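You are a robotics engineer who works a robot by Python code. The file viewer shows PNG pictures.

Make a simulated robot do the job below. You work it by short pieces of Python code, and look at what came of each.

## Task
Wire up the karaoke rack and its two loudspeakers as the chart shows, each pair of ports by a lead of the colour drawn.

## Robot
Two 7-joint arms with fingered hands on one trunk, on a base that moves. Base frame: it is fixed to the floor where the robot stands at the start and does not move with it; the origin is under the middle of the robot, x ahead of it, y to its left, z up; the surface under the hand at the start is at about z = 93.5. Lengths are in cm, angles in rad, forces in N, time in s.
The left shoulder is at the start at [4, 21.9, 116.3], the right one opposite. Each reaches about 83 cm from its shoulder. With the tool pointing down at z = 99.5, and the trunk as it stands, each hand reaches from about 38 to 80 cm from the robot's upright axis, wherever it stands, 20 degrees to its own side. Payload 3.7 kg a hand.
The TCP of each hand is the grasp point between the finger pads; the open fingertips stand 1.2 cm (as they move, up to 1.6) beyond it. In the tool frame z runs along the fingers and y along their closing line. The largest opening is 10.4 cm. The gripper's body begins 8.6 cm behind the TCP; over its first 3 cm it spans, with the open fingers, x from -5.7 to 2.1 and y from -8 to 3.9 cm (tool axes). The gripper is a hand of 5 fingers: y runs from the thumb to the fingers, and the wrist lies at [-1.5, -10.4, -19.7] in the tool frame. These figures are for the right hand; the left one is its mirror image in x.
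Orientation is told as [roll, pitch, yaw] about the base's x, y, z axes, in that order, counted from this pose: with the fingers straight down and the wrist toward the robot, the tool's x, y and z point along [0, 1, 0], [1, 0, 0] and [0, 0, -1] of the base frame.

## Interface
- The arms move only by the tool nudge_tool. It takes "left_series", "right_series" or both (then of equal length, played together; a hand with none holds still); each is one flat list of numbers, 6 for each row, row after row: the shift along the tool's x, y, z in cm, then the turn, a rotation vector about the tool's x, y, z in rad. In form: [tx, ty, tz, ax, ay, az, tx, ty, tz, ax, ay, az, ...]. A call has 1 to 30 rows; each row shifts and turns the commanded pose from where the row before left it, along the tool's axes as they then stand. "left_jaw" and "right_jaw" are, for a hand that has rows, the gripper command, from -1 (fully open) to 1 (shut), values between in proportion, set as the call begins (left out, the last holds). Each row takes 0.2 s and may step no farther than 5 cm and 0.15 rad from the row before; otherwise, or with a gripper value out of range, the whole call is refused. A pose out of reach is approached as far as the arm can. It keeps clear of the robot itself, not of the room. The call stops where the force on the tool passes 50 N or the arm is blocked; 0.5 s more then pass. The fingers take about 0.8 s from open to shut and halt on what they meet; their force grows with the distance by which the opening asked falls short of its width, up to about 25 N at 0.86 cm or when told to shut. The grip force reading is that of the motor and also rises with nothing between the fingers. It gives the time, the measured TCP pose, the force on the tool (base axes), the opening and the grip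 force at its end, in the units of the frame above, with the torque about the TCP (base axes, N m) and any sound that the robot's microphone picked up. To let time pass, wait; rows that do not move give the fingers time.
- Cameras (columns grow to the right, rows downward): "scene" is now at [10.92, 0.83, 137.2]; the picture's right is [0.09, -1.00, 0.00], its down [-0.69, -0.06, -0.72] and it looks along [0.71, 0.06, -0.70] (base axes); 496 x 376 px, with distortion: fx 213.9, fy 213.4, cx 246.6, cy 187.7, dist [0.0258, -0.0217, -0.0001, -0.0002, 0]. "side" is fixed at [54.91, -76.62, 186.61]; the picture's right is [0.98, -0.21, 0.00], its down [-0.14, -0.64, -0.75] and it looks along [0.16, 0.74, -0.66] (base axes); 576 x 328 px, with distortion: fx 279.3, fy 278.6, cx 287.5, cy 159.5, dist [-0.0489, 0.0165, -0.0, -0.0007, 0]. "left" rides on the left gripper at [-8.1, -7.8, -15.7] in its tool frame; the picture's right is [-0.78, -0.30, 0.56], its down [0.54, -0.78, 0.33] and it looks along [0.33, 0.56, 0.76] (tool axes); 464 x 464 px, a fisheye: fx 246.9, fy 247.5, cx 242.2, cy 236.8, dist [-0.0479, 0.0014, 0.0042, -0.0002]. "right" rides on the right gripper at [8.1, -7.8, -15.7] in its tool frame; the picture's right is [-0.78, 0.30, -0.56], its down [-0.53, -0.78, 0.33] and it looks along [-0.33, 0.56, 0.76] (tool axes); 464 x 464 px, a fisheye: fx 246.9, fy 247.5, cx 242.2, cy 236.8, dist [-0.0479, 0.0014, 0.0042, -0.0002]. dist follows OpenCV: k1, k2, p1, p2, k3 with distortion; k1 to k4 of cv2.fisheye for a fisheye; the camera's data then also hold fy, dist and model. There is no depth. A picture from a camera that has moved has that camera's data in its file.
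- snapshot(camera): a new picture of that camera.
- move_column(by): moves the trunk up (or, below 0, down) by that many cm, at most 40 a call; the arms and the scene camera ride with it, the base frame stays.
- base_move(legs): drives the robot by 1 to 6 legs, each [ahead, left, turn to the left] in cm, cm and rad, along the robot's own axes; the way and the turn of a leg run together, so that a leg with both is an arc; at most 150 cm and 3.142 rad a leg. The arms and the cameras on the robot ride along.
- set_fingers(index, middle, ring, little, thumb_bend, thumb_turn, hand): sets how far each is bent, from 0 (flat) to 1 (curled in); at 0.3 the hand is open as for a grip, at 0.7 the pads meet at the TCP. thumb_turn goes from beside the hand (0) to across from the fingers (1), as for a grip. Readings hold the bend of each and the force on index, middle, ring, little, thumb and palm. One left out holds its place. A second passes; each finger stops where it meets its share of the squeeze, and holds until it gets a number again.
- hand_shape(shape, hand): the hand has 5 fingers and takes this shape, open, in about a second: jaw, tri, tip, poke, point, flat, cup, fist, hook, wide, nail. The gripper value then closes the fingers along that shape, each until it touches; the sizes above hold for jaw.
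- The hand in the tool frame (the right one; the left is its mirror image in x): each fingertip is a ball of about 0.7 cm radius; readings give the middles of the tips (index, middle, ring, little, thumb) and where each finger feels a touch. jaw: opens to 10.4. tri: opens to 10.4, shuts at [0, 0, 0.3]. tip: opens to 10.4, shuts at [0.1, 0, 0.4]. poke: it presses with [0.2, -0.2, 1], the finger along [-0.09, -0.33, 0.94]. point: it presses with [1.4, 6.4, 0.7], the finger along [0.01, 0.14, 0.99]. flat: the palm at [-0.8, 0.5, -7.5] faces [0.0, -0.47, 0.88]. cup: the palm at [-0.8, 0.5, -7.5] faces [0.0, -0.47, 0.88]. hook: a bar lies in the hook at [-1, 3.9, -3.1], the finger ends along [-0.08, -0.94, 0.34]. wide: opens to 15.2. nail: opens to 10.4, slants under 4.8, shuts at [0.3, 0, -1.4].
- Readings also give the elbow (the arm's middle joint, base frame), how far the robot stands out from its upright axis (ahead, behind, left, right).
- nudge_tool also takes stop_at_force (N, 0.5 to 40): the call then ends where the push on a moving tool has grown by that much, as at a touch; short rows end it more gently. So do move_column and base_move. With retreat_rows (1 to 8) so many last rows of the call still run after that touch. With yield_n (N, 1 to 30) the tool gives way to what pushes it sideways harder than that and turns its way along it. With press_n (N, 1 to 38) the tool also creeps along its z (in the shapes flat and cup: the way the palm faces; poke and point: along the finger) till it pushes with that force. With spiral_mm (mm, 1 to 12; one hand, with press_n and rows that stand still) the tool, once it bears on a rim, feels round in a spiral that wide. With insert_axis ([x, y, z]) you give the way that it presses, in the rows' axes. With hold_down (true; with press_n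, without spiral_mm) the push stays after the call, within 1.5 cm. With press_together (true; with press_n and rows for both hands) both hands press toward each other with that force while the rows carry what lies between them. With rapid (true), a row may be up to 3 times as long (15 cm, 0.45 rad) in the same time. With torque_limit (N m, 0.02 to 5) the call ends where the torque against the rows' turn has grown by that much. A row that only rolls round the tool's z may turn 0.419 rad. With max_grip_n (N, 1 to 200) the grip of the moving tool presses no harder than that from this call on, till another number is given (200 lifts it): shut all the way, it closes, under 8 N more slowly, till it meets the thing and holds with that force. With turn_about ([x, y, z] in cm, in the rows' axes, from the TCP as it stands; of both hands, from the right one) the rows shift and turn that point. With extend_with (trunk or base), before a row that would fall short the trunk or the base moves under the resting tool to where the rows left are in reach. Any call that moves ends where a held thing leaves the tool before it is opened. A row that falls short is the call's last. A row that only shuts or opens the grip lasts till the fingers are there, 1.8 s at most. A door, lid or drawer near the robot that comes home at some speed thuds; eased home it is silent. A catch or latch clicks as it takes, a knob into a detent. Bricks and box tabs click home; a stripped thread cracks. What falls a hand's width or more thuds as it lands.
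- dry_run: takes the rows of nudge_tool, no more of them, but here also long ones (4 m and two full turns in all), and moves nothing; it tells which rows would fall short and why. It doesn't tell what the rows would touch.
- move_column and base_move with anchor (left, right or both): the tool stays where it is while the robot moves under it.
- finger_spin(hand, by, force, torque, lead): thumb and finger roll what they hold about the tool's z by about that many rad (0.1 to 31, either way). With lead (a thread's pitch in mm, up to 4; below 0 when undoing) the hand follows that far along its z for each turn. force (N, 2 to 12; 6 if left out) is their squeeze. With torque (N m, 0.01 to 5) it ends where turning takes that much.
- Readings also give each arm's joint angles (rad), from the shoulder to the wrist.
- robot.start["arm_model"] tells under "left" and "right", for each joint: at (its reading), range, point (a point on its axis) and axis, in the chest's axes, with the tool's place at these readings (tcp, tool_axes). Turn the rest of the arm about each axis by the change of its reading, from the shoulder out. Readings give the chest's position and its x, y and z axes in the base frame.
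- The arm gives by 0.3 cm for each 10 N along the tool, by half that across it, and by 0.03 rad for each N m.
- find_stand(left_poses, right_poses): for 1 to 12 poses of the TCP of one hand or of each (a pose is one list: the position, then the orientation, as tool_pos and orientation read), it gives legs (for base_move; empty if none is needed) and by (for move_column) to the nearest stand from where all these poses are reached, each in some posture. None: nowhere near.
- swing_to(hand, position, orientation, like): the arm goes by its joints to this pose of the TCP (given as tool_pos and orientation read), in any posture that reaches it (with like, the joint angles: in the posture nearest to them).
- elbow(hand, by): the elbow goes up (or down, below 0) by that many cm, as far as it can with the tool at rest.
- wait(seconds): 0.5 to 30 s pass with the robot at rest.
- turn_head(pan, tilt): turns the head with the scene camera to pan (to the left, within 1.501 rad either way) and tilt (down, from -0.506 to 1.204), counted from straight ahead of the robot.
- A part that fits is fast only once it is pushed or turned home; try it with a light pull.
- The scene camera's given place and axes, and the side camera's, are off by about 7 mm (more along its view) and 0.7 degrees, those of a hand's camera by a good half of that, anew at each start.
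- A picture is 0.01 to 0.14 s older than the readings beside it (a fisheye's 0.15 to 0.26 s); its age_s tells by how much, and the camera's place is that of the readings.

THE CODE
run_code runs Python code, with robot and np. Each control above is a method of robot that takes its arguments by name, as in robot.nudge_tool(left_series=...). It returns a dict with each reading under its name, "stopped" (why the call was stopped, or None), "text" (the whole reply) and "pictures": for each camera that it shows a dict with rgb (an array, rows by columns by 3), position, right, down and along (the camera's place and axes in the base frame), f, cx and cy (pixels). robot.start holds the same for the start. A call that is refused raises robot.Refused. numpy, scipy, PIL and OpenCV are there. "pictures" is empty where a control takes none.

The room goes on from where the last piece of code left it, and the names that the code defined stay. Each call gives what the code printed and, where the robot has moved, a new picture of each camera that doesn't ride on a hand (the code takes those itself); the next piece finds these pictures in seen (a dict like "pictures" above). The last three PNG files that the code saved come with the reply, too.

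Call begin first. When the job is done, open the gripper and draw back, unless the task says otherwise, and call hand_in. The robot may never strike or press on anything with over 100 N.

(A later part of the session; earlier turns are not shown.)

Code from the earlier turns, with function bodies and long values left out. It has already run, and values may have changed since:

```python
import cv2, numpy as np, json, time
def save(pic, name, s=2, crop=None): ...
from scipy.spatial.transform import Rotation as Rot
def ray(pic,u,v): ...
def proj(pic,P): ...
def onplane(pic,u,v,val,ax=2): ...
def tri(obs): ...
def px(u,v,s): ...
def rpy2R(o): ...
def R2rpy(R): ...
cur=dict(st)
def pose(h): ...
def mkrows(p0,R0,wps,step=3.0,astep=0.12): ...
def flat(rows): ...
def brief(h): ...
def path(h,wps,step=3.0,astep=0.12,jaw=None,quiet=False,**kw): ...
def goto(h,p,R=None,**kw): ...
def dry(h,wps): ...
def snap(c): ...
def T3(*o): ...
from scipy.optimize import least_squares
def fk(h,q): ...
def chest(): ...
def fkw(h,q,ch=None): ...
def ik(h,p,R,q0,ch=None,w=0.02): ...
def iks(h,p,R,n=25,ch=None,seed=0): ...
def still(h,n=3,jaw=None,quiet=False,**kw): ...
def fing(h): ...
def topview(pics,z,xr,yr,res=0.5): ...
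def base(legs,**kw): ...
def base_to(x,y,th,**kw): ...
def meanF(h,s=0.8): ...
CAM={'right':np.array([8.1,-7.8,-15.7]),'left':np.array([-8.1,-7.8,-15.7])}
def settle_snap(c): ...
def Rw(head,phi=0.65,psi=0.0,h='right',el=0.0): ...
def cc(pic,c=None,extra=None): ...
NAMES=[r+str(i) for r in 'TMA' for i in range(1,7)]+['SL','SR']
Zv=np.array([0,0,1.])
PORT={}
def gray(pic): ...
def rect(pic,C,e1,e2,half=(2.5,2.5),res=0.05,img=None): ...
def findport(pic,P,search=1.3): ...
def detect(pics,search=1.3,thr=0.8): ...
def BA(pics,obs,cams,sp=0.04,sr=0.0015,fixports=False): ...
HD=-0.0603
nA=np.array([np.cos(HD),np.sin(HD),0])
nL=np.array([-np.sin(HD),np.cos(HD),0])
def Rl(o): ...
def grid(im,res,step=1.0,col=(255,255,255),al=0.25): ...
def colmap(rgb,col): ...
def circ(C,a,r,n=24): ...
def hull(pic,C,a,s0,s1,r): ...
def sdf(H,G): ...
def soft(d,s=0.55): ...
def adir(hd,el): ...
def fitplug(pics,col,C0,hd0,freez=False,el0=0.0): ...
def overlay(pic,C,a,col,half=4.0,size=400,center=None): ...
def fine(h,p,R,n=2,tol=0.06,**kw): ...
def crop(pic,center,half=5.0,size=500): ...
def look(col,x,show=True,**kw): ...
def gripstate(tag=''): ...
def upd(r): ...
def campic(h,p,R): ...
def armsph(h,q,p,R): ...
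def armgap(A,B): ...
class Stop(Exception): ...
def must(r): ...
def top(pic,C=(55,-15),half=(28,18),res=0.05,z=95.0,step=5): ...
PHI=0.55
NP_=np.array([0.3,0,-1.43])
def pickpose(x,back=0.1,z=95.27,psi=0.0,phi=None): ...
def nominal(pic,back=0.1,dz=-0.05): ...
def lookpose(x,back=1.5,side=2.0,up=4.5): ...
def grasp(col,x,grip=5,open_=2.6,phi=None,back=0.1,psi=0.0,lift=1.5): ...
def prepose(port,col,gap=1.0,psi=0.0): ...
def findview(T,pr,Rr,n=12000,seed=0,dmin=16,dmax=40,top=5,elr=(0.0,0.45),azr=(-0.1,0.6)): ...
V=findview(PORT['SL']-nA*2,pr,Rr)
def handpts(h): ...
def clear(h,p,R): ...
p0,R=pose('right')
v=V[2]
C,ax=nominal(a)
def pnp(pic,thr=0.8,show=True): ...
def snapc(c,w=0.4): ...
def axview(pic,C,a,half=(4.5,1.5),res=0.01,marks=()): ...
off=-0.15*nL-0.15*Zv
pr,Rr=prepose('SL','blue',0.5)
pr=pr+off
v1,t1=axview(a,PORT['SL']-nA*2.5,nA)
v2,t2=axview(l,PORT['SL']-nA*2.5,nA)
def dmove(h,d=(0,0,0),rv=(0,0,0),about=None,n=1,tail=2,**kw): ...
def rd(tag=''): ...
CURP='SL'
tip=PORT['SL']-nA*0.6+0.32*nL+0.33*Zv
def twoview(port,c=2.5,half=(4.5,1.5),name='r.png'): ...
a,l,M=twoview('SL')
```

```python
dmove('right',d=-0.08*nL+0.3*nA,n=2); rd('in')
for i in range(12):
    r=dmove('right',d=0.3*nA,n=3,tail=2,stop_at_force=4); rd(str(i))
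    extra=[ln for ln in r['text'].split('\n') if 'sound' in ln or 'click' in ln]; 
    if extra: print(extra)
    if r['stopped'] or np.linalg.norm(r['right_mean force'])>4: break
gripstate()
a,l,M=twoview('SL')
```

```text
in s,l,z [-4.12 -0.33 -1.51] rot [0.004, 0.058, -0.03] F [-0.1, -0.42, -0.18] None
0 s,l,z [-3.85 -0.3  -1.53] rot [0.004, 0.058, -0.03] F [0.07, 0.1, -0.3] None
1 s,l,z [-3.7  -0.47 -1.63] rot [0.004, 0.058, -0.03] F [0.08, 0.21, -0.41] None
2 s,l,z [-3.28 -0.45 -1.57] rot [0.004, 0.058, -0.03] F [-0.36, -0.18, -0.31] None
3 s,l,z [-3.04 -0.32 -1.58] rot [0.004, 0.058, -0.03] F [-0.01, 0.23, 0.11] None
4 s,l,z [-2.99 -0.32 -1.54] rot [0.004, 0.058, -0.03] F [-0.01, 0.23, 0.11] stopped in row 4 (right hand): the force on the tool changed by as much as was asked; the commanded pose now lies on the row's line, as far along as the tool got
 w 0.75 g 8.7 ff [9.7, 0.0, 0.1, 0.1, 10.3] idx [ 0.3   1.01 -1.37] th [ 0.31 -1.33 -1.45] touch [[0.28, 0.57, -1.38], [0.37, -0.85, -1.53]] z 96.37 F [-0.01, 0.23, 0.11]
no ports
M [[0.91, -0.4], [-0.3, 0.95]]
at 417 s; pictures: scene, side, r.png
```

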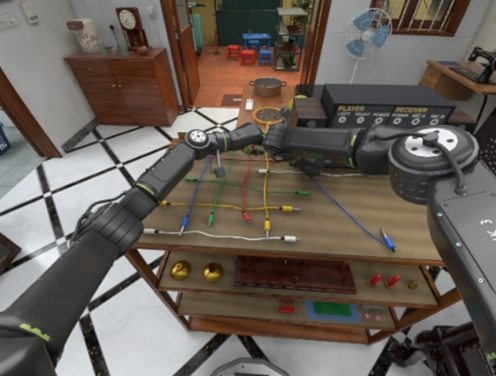

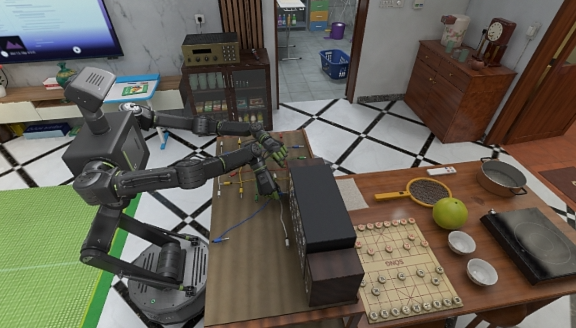

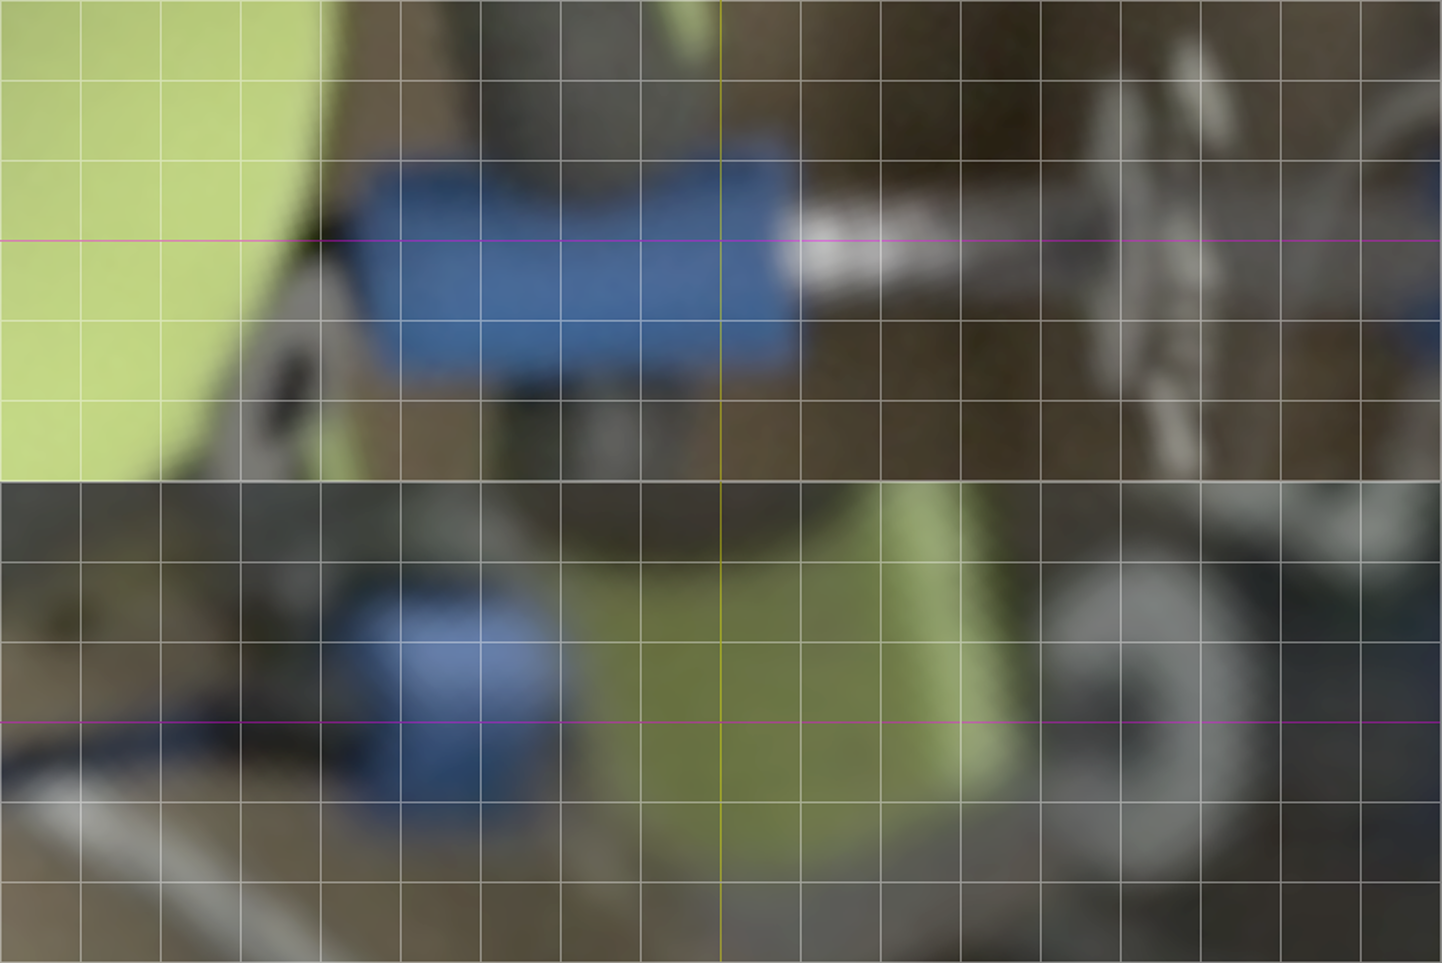

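```python
def snd(r):
    ex=[ln for ln in r['text'].split('\n') if any(w in ln for w in('sound','click','thud','crack','heard'))]
    if ex: print('   SOUND',ex)
meanF('right',0.5); rd('w')
dmove('right',d=0.12*nL-0.04*Zv,n=1); rd('centre')
for i in range(10):
    r=dmove('right',d=0.25*nA,n=2,tail=0,stop_at_force=10); snd(r); st_=r['stopped']; F=meanF('right',0.5); rd(str(i)); 
    if st_ or np.linalg.norm(F)>10: print(st_); break
gripstate()
a,l,M=twoview('SL')
```

```text
w s,l,z [-2.99 -0.33 -1.52] rot [0.004, 0.058, -0.03] F [-2.62, 1.09, 0.26] None
centre s,l,z [-2.96 -0.29 -1.5 ] rot [0.004, 0.059, -0.03] F [-2.66, 0.4, 0.16] None
0 s,l,z [-2.72 -0.22 -1.6 ] rot [0.004, 0.059, -0.029] F [-4.33, 0.22, -0.12] None
1 s,l,z [-2.41 -0.37 -1.61] rot [0.003, 0.058, -0.029] F [-3.27, 0.31, 0.65] None
2 s,l,z [-2.22 -0.29 -1.62] rot [0.003, 0.059, -0.029] F [-4.21, 0.87, 0.6] None
3 s,l,z [-1.98 -0.18 -1.52] rot [0.003, 0.059, -0.029] F [-6.56, 1.09, 0.53] None
4 s,l,z [-1.91 -0.28 -1.54] rot [0.003, 0.059, -0.029] F [-7.67, 0.93, 0.68] None
5 s,l,z [-1.81 -0.26 -1.53] rot [0.003, 0.059, -0.029] F [-9.06, 0.72, 0.72] None
6 s,l,z [-1.36 -0.2  -1.63] rot [0.003, 0.058, -0.029] F [-8.42, 1.9, 0.95] None
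7 s,l,z [-1.17 -0.23 -1.52] rot [0.003, 0.058, -0.029] F [-9.52, 2.11, 1.82] None
8 s,l,z [-0.98 -0.11 -1.62] rot [0.003, 0.059, -0.029] F [-8.28, 1.83, 1.08] None
   SOUND ['heard: snap']
9 s,l,z [-0.54 -0.26 -1.56] rot [0.001, 0.059, -0.028] F [-8.63, 2.42, 1.29] None
 w 0.79 g 8.5 ff [9.0, 0.0, 0.1, 0.0, 11.4] idx [ 0.22  0.98 -1.27] th [ 0.33 -1.35 -1.63] touch [[0.3, 0.58, -1.43], [0.23, -0.82, -1.49]] z 96.35 F [-8.63, 2.42, 1.29]
no ports
no ports
M [[0.91, -0.42], [-0.3, 0.95]]
at 432 s; pictures: scene, side, r.png
```

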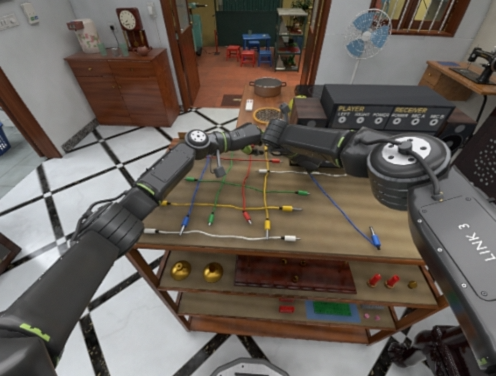

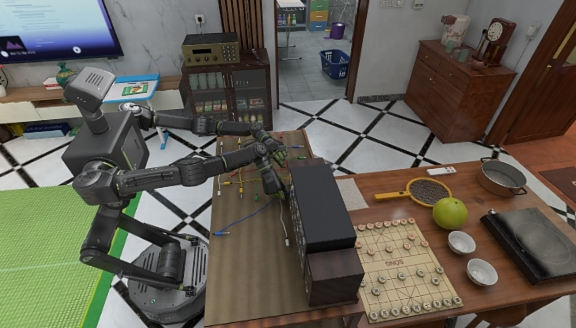

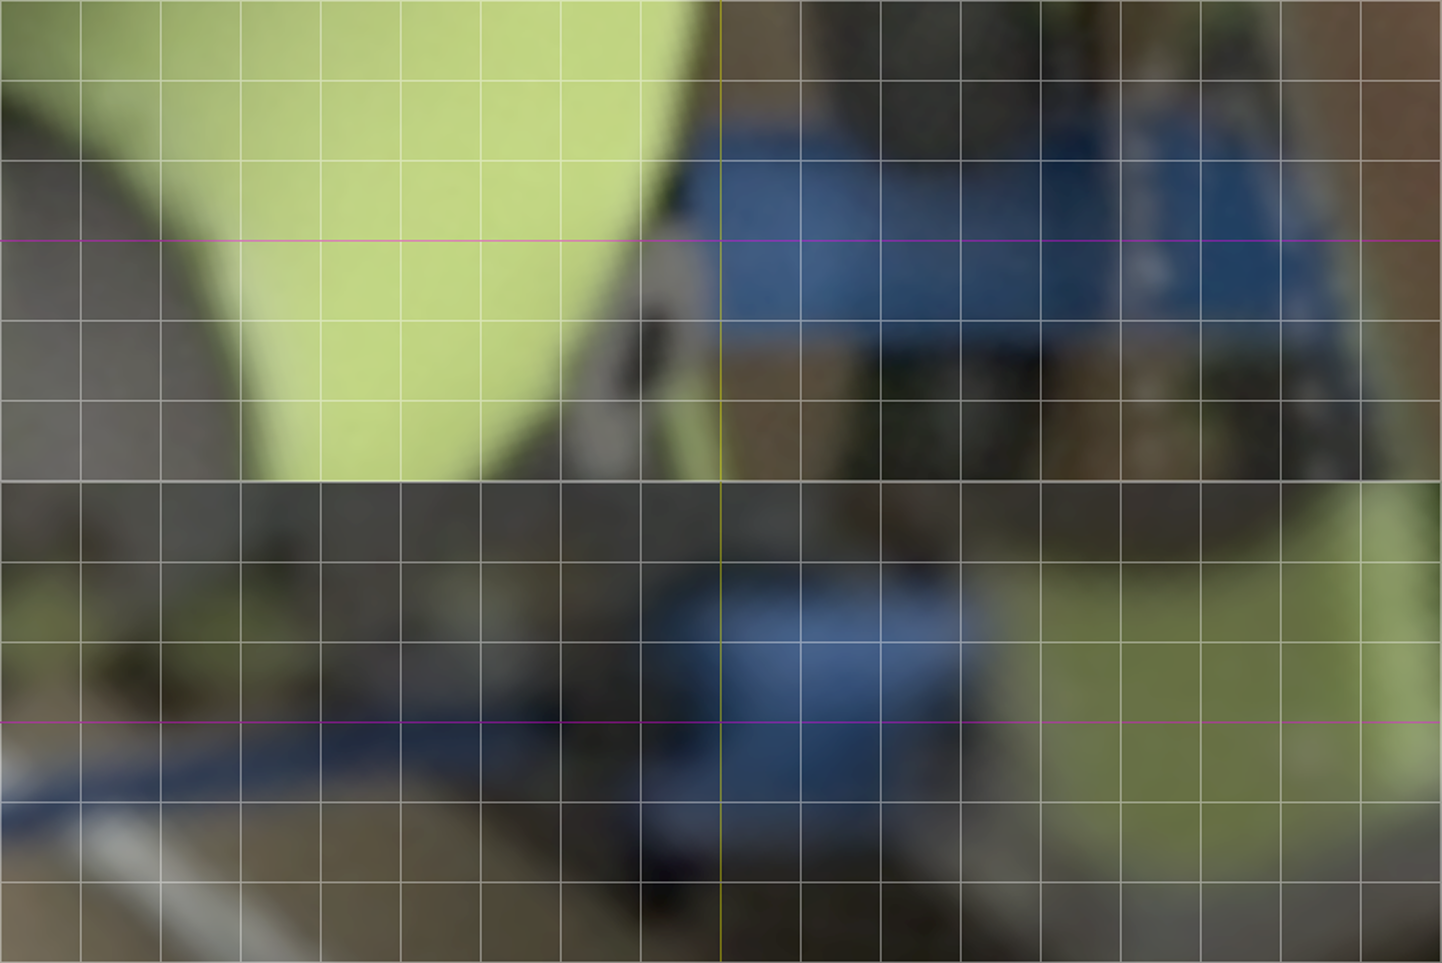

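```python
def pulltest(lim=2.5):
    for i in range(8):
        r=dmove('right',d=-0.1*nA,n=1,tail=2); snd(r); F=np.array(r['right_mean force'])
        if F@nA>lim: break
    rd('pull')
def release(back=5.0):
    r=still('right',3,jaw=0.52,quiet=True); snd(r); gripstate('open')
    r=dmove('right',d=-0.6*nA+1.3*Zv,n=2,tail=0,stop_at_force=5); snd(r); must(r)
    r=dmove('right',d=-back*nA+1.5*Zv,n=4,tail=0); snd(r)
pulltest()
dmove('right',d=0.15*nA); rd('neutral')
release()
a,l,M=twoview('SL',c=2.0); save(np.hstack([a['rgb'],l['rgb']]),'l.png',2)
```

```text
pull s,l,z [-0.9  -0.27 -1.52] rot [0.003, 0.059, -0.028] F [3.9, 1.81, 0.77] None
neutral s,l,z [-0.85 -0.27 -1.52] rot [0.003, 0.059, -0.028] F [2.25, 1.72, 1.76] None
open w 2.57 g 0.1 ff [0.0, 2.5, 0.1, 0.0, 0.0] idx [ 0.16  2.01 -1.42] th [ 0.2  -2.16 -1.51] touch [[-1.16, -0.09, -2.52]] z 96.32 F [0.48, 0.66, 1.41]
M [[0.94, -0.35], [-0.3, 0.95]]
at 442 s; pictures: scene, side, r.png, l.png
```

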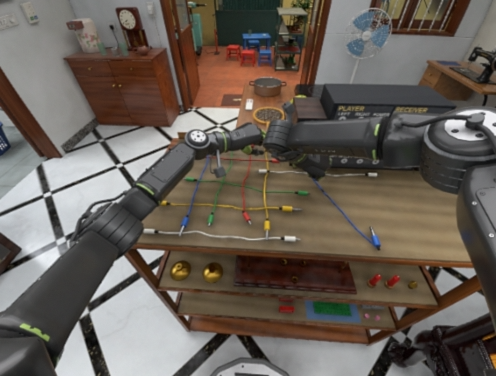

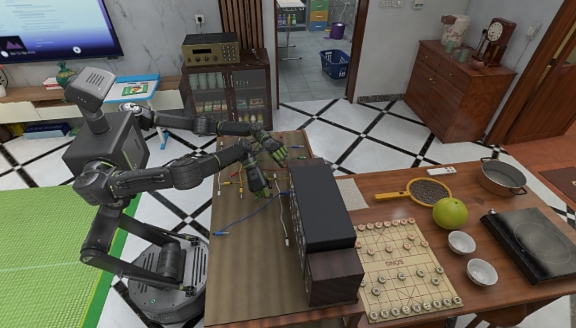

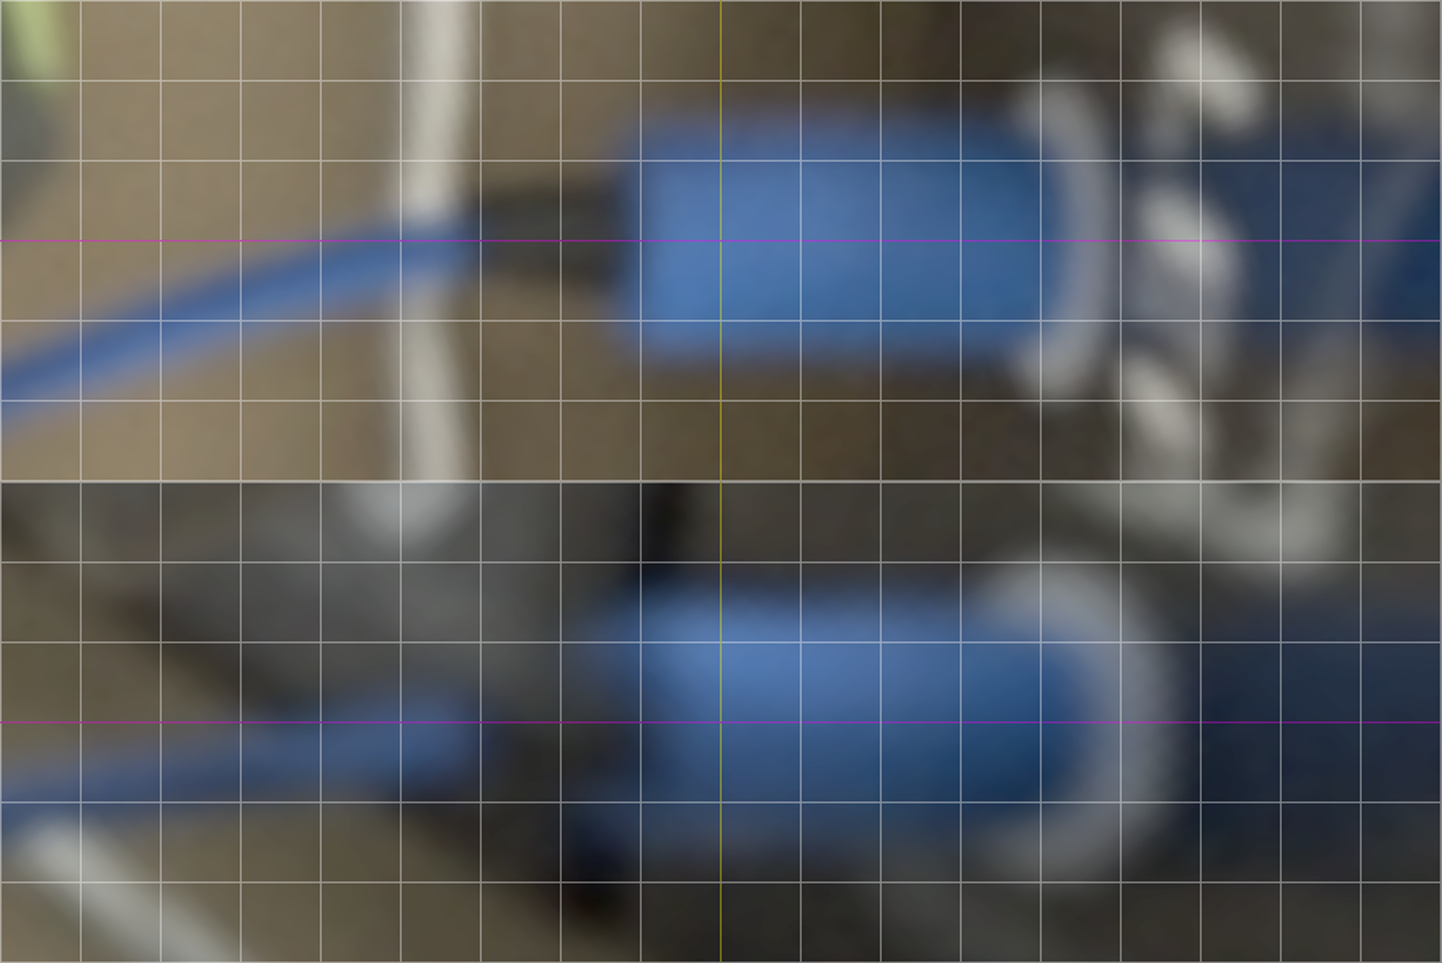

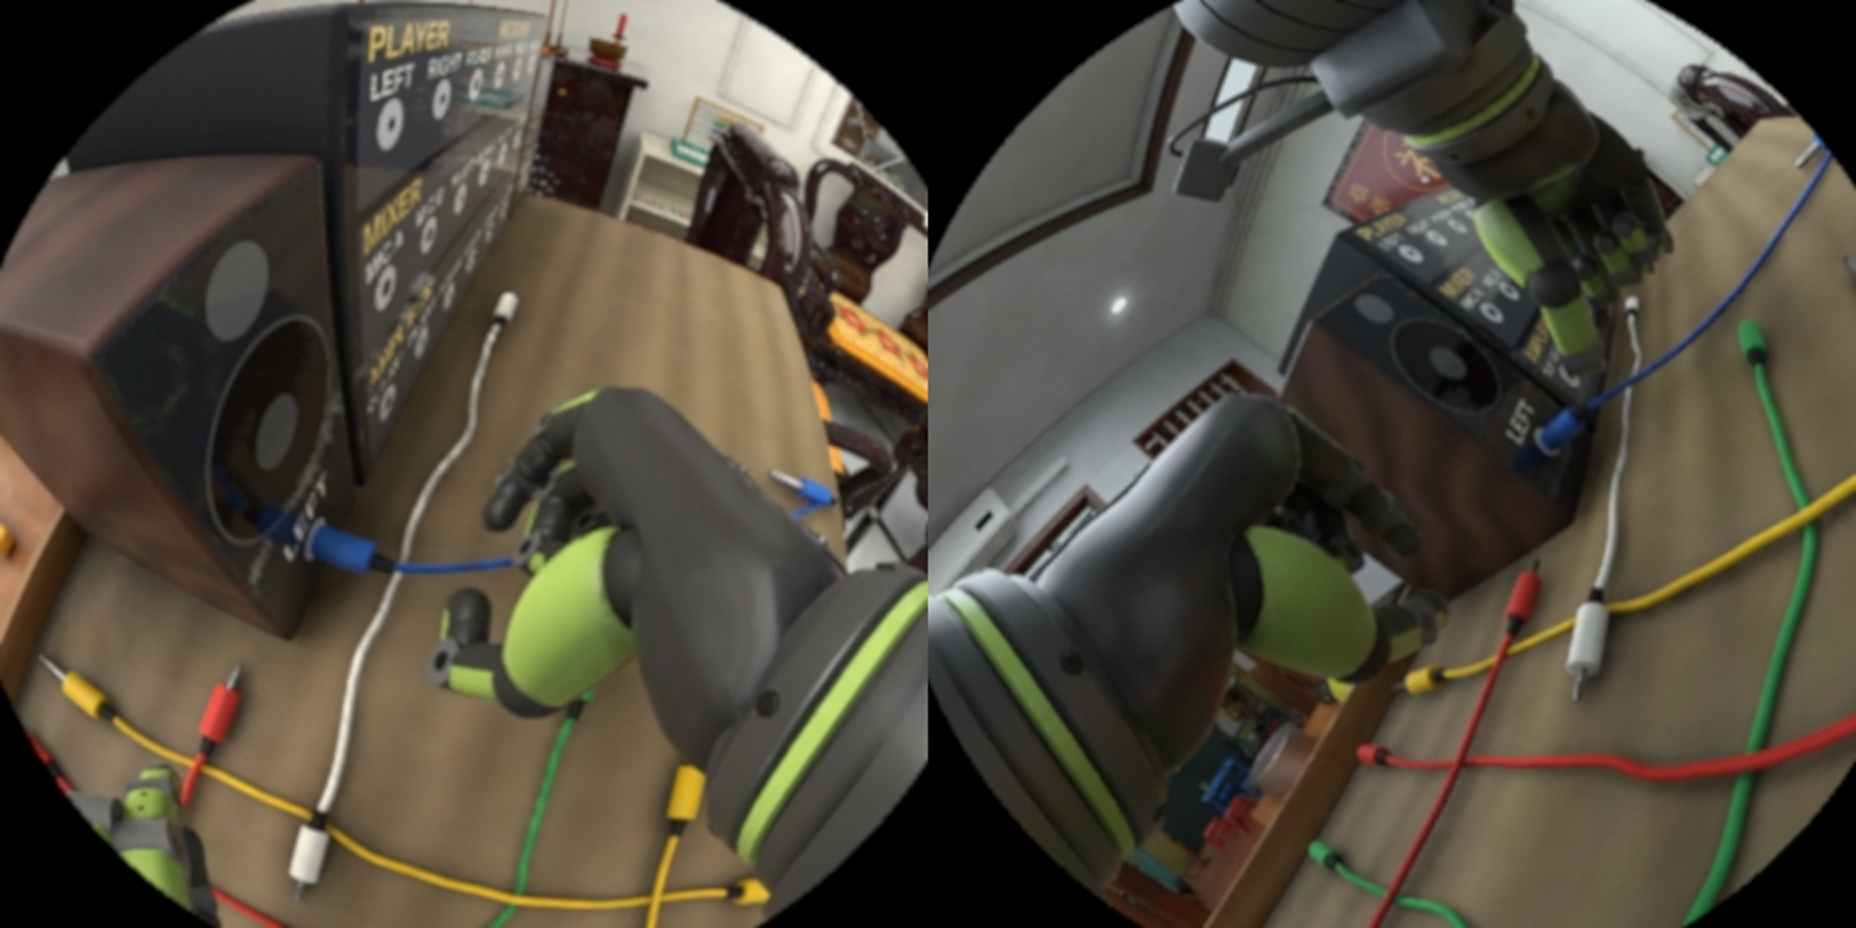

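```python
LPARK=((50,34,116),rpy2R((0,-0.3,-1.0)))
path('left',[((62,24,110),pose('left')[1]),LPARK],step=2.5)
path('right',[((56,-2,106),Rw(HD,PHI)),((44,-20,106),Rw(0.3,PHI))],step=2.5)
a=snapc('right'); save(a,'r.png',2); save(top(a,(48,-12),(20,14),0.04),'t.png',1)
```

```text
left p [ 49.93  34.16 115.93] o [-0.002, -0.3, -0.999] F [0.1, -0.3, -0.7] w 1.52 g 0.0 el [24.78, 68.13, 119.55] stop None
right p [ 44.06 -20.11 105.86] o [0.549, 0.005, -1.271] F [0.8, 0.5, -0.7] w 2.54 g 0.0 el [8.37, -33.83, 122.06] stop None
at 450 s; pictures: scene, side, r.png, t.png
```

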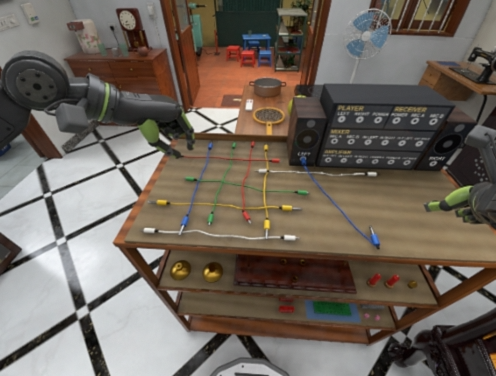

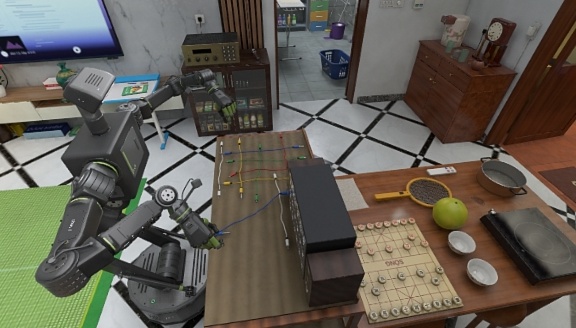

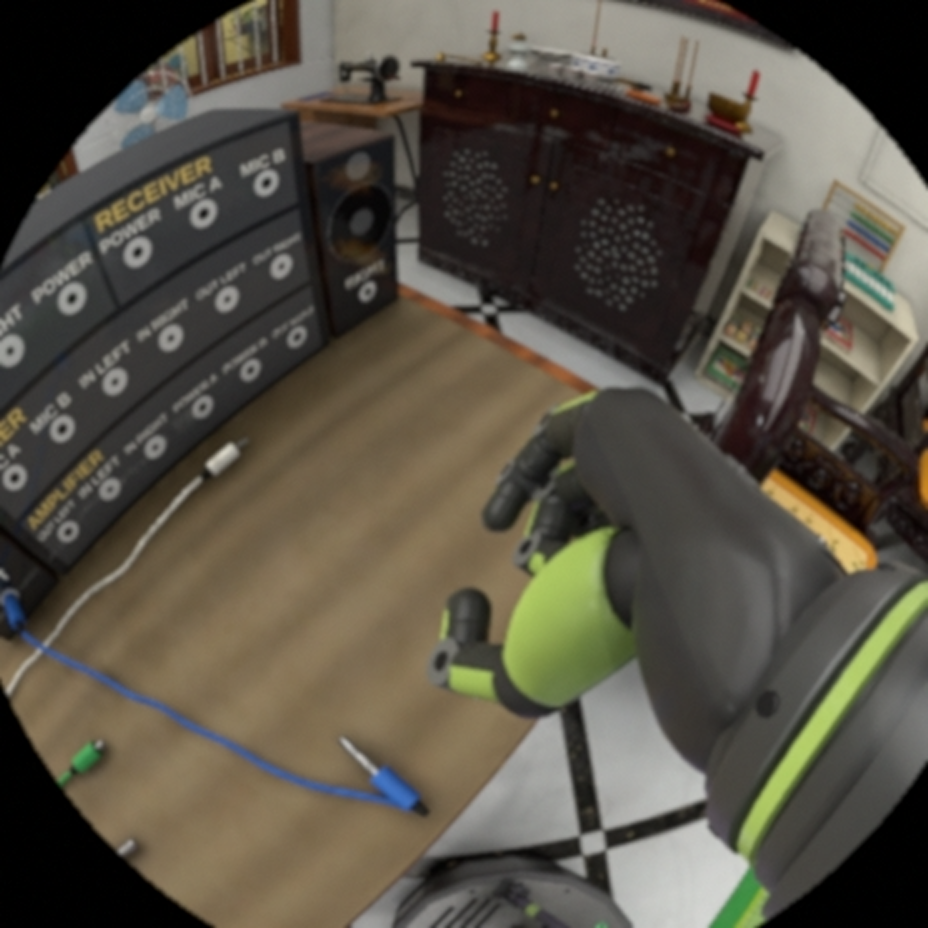

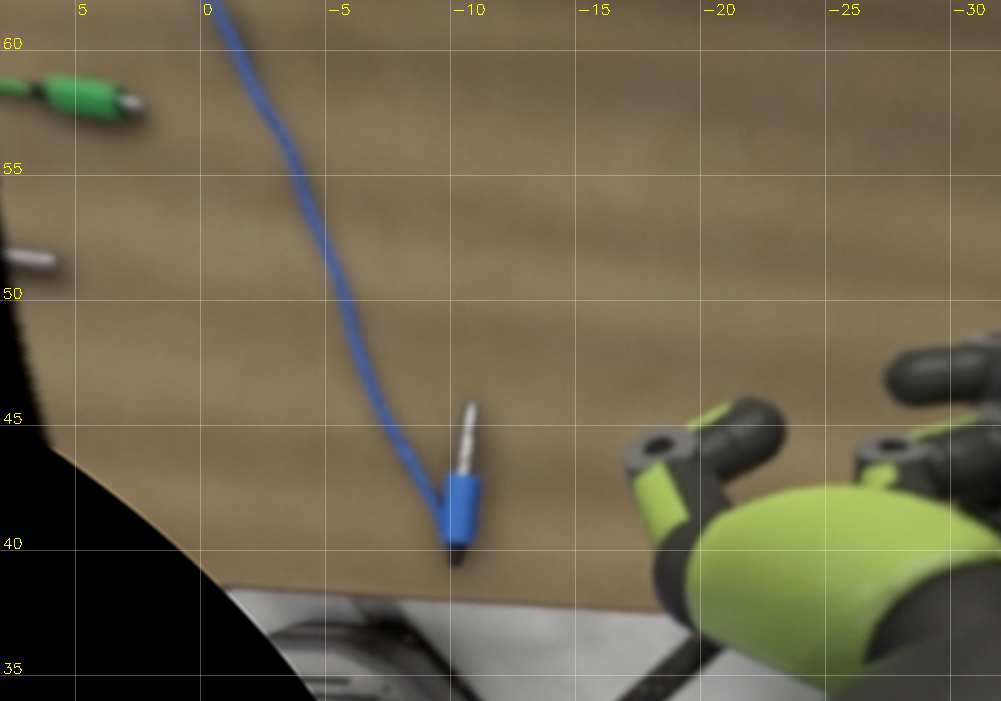

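```python
x,e=fitplug([a],'blue',(41.6,-10.4),-0.13); print(x,e)
xp=x.copy(); xp[:3]+=adir(x[3],0)*3.3
p,R=pickpose(xp,back=0,phi=0.05,z=95.25)
r=dry('right',[(p+[0,0,4],R),(p,R),((56,-18,94.5),Rw(0.1,0.05))])
print(clear('right',(56,-18,94.5),Rw(0.1,0.05)))
if 'every row' in r['text']:
    must(goto('right',p+[0,0,4],R))
    a1,a2=grasp('blue',xp,open_=1.8,phi=0.05,back=0,lift=0.8)
    save(np.hstack([crop(q,xp[:3],6,600) for q in (a1,a2)]),'r.png',1)
```

```text
[ 41.59 -10.35  95.25  -0.11   0.  ] 0.19193222065304055
every row is in reach
right fingertips at the last pose, as now bent (base frame): [[56.3, -20.0, 95.9], [54.8, -17.7, 99.1], [53.1, -17.6, 99.9], [52.0, -17.5, 100.5], [55.9, -16.0, 96.0]]
(5.0, 0.7)
right p [ 44.8  -10.54  97.76] o [0.049, -0.01, -1.687] F [-0.5, -0.1, -0.5] w 2.54 g 0.0 el [28.13, -22.7, 127.55] stop None
down [-0.07 -0.13 -0.2 ] None
press w 1.95 g 0.1 ff [0.9, 0.1, 0.1, 0.1, 0.1] idx [ 0.26  1.77 -1.33] th [ 0.21 -1.75 -1.58] touch [[0.37, 1.43, -0.73]] z 93.7 F [0.38, 0.3, 0.89]
shut w 0.24 g 4.5 ff [6.6, 0.0, 0.1, 0.1, 4.4] idx [ 0.39  0.56 -1.35] th [ 0.12 -1.1  -1.46] touch [[0.49, 0.46, -1.19], [0.41, -0.47, -1.43]] z 93.71 F [0.03, -0.27, 1.62]
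lifted w 0.18 g 4.8 ff [4.3, 0.0, 0.0, 0.1, 4.3] idx [ 0.39  0.56 -1.35] th [ 0.12 -1.1  -1.46] touch [[0.29, 0.08, -1.37], [0.39, -0.53, -1.35]] z 94.36 F [0.19, -0.05, -0.11]
at 461 s; pictures: scene, side, r.png
```

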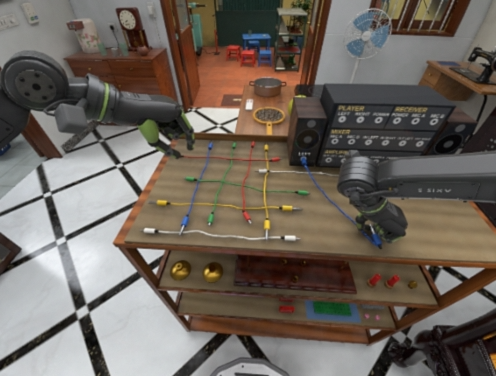

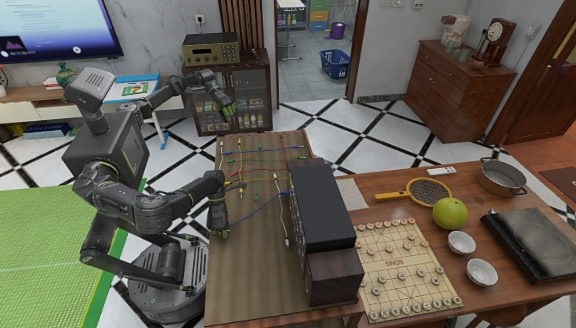

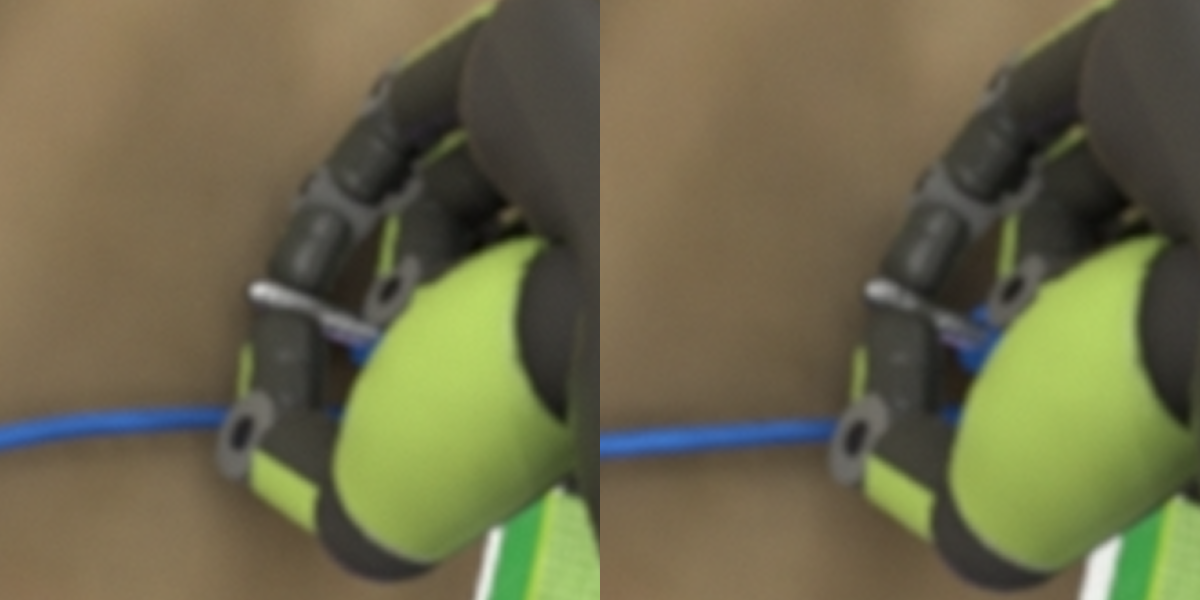

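```python
p0,R=pose('right'); z=p0[2]
must(path('right',[((49,-14,z),R),((55,-16,z),R),((58,-14,z),R)],step=1.0))
goto('right',(58,-14,93.85),R,step=0.2,stop_at_force=3,quiet=True)
still('right',3,jaw=0.6,quiet=True)
p0,R=pose('right'); goto('right',p0+[0,0,3],R,quiet=True,step=1)
goto('right',(52,-19,102),Rw(0.1,PHI))
a=snapc('right'); save(top(a,(54,-10),(20,14),0.04),'t.png',1)
```

```text
right p [ 57.94 -13.86  94.22] o [0.051, 0.0, -1.687] F [0.0, -0.5, -0.5] w 0.18 g 5.3 el [32.82, -17.72, 123.79] stop None
right p [ 52.09 -19.16 101.94] o [0.551, -0.001, -1.467] F [-0.2, 0.2, -0.9] w 2.11 g 0.0 el [19.32, -30.17, 125.46] stop None
at 471 s; pictures: scene, side, t.png
```

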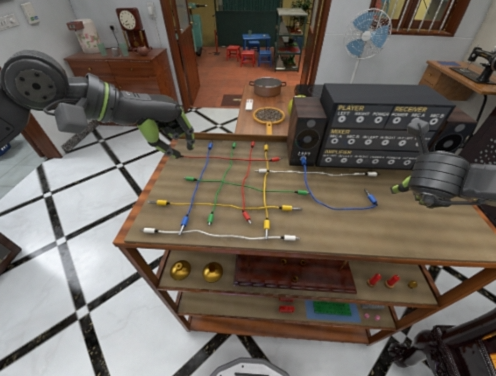

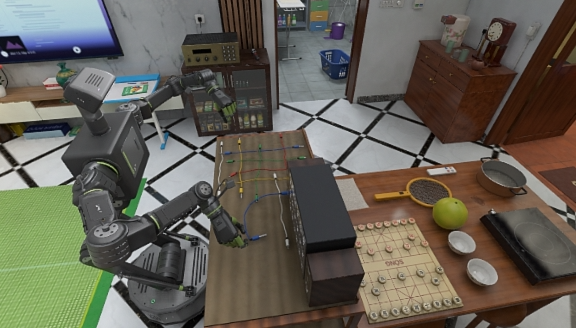

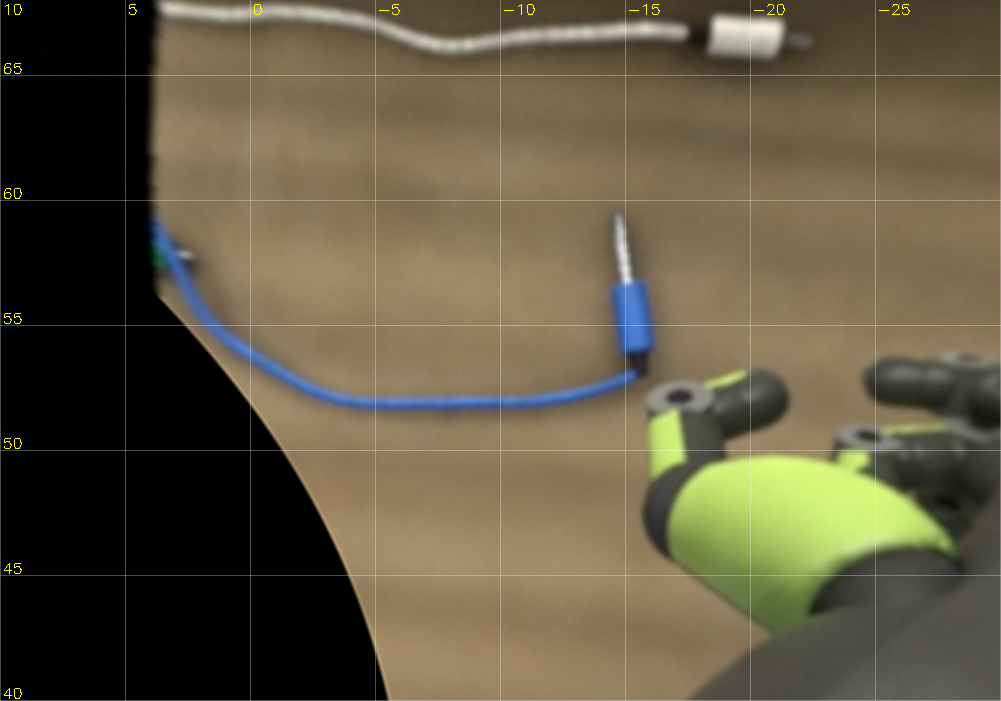

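```python
BACK=0.4
def plugframe(p,R,back=None):
    a=R@np.array([np.cos(PHI),0,np.sin(PHI)]); u=R@np.array([np.sin(PHI),0,-np.cos(PHI)])
    return p+R@NP_+a*(BACK if back is None else back),a,np.cross(u,a),u
def pinchpose(S,hd,psi=0.0):
    R=Rw(hd,PHI,psi); return np.array(S,float)-R@NP_,R
LO=(0.36,-0.73,-1.43)
def leftview(S,off=(-11,20,3),o=LO):
    R=rpy2R(o); return np.array(S,float)+np.array(off)-R@CAM['left'],R
INS={}
def inspect(col):
    l=snapc('left'); a=snapc('right',0)
    C,ax,lf,up=plugframe(a['tp'],a['tR']); ims=[]; Tt=[]
    for q in (a,l):
        d=C-q['position']; d/=np.linalg.norm(d); t=np.cross(ax,d); t/=np.linalg.norm(t)
        if (q is l and t@up<0) or (q is a and t@lf<0): t=-t
        im=rect(q,C+ax*1.5,ax,-t,(4,1.25),0.005); im=(255*(im/255.)**0.65).astype(np.uint8); o=im.copy()
        for k in np.arange(0,1601,100): o[:,k]=255
        for k in (50,150,350,450): o[k,:]=255
        o[250,:]=(255,0,255); im=(im*0.65+o*0.35).astype(np.uint8)
        ims.append(im); Tt.append(t)
    INS.update(a=a,l=l,C=C,ax=ax,lf=lf,up=up,T=Tt,col=col,ims=ims)
    save(np.vstack(ims),'insp.png',1); print('dist',np.linalg.norm(C-l['position']).round(1),'M',np.round([[t@lf,t@up] for t in Tt],2).tolist())
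x,e=fitplug([a],'blue',(55.3,-15.3),0.13); print(x,e)
x=look('blue',x,back=2.5,side=1.5,show=False)
a1,a2=grasp('blue',x,back=BACK)
still('right',2,jaw=1,max_grip_n=9,quiet=True)
S=np.array([56,-13,102.]); lp,lR=leftview(S); print(lp,clear('left',lp,lR))
must(goto('right',*pinchpose(S,0.7),step=1.2,astep=0.08))
r=dry('left',[(lp+[-4,8,6],lR),(lp,lR)])
```

```text
[ 55.2  -15.26  95.25   0.15   0.  ] 0.08314662408929795
plug [ 55.26 -15.44  95.25   0.15   0.  ] 0.089
down [-0.01 -0.1  -0.04] None
press w 2.62 g 0.0 ff [1.4, 0.1, 0.1, 0.0, 1.0] idx [ 0.36  2.01 -1.4 ] th [ 0.19 -2.09 -1.57] touch [[-0.34, 2.22, -0.79], [-0.23, -2.34, -0.85]] z 93.81 F [0.26, -0.12, 1.32]
shut w 0.88 g 3.2 ff [4.9, 0.0, 0.1, 0.0, 5.0] idx [ 0.37  0.98 -1.44] th [ 0.34 -1.34 -1.5 ] touch [[0.25, 0.76, -1.24], [0.3, -0.79, -1.38]] z 93.83 F [-0.14, 0.49, 2.03]
lifted w 0.89 g 2.8 ff [4.2, 0.0, 0.0, 0.0, 4.1] idx [ 0.37  0.98 -1.44] th [ 0.34 -1.34 -1.5 ] touch [[0.33, 0.58, -1.32], [0.29, -0.74, -1.38]] z 95.27 F [0.2, -0.07, 0.03]
[ 59.91  -4.73 101.38] (7.7, 3.8)
right p [ 56.56 -12.66 100.54] o [0.555, 0.002, -0.871] F [-0.2, -1.0, 0.1] w 0.88 g 3.7 el [19.1, -30.3, 124.2] stop None
every row is in reach
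left fingertips at the last pose, as now bent (base frame): [[60.3, -5.8, 101.9], [58.6, -1.2, 104.5], [59.7, 0.0, 105.3], [60.4, 0.9, 106.0], [59.9, -3.5, 100.0]]
at 485 s; pictures: scene, side
```

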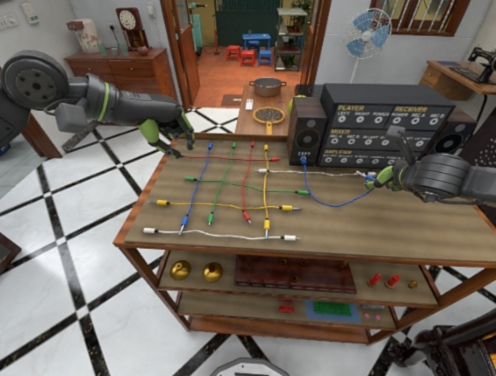

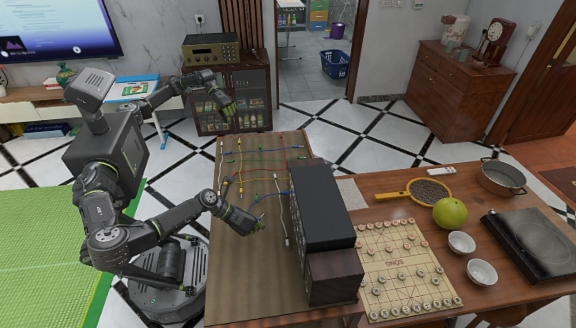

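```python
lp,lR=leftview(S,(-11,22,3))
must(path('left',[(lp+[-4,8,6],lR),(lp,lR)],step=2.5))
r=still('right',4,jaw=1,max_grip_n=10,quiet=True); gripstate(); print([ln for ln in r['text'].split('\n') if 'squeez' in ln or 'grip' in ln])
inspect('blue'); save(np.hstack([INS['a']['rgb'],INS['l']['rgb']]),'l.png',2)
```

```text
left p [ 59.95  -2.47 101.12] o [0.358, -0.727, -1.424] F [-0.3, 0.5, 0.0] w 1.52 g 0.1 el [37.31, 42.77, 109.93] stop None
 w 0.77 g 4.7 ff [5.1, 0.1, 0.1, 0.1, 4.9] idx [ 0.43  1.01 -1.34] th [ 0.17 -1.38 -1.48] touch [[0.3, 0.56, -1.35], [0.2, -0.82, -1.33]] z 100.5 F [0.02, 0.25, -0.02]
['left_gripper_width: 1.52', 'right_gripper_width: 0.77']
dist 24.8 M [[0.91, -0.42], [-0.12, 0.99]]
at 492 s; pictures: scene, side, insp.png, l.png
```

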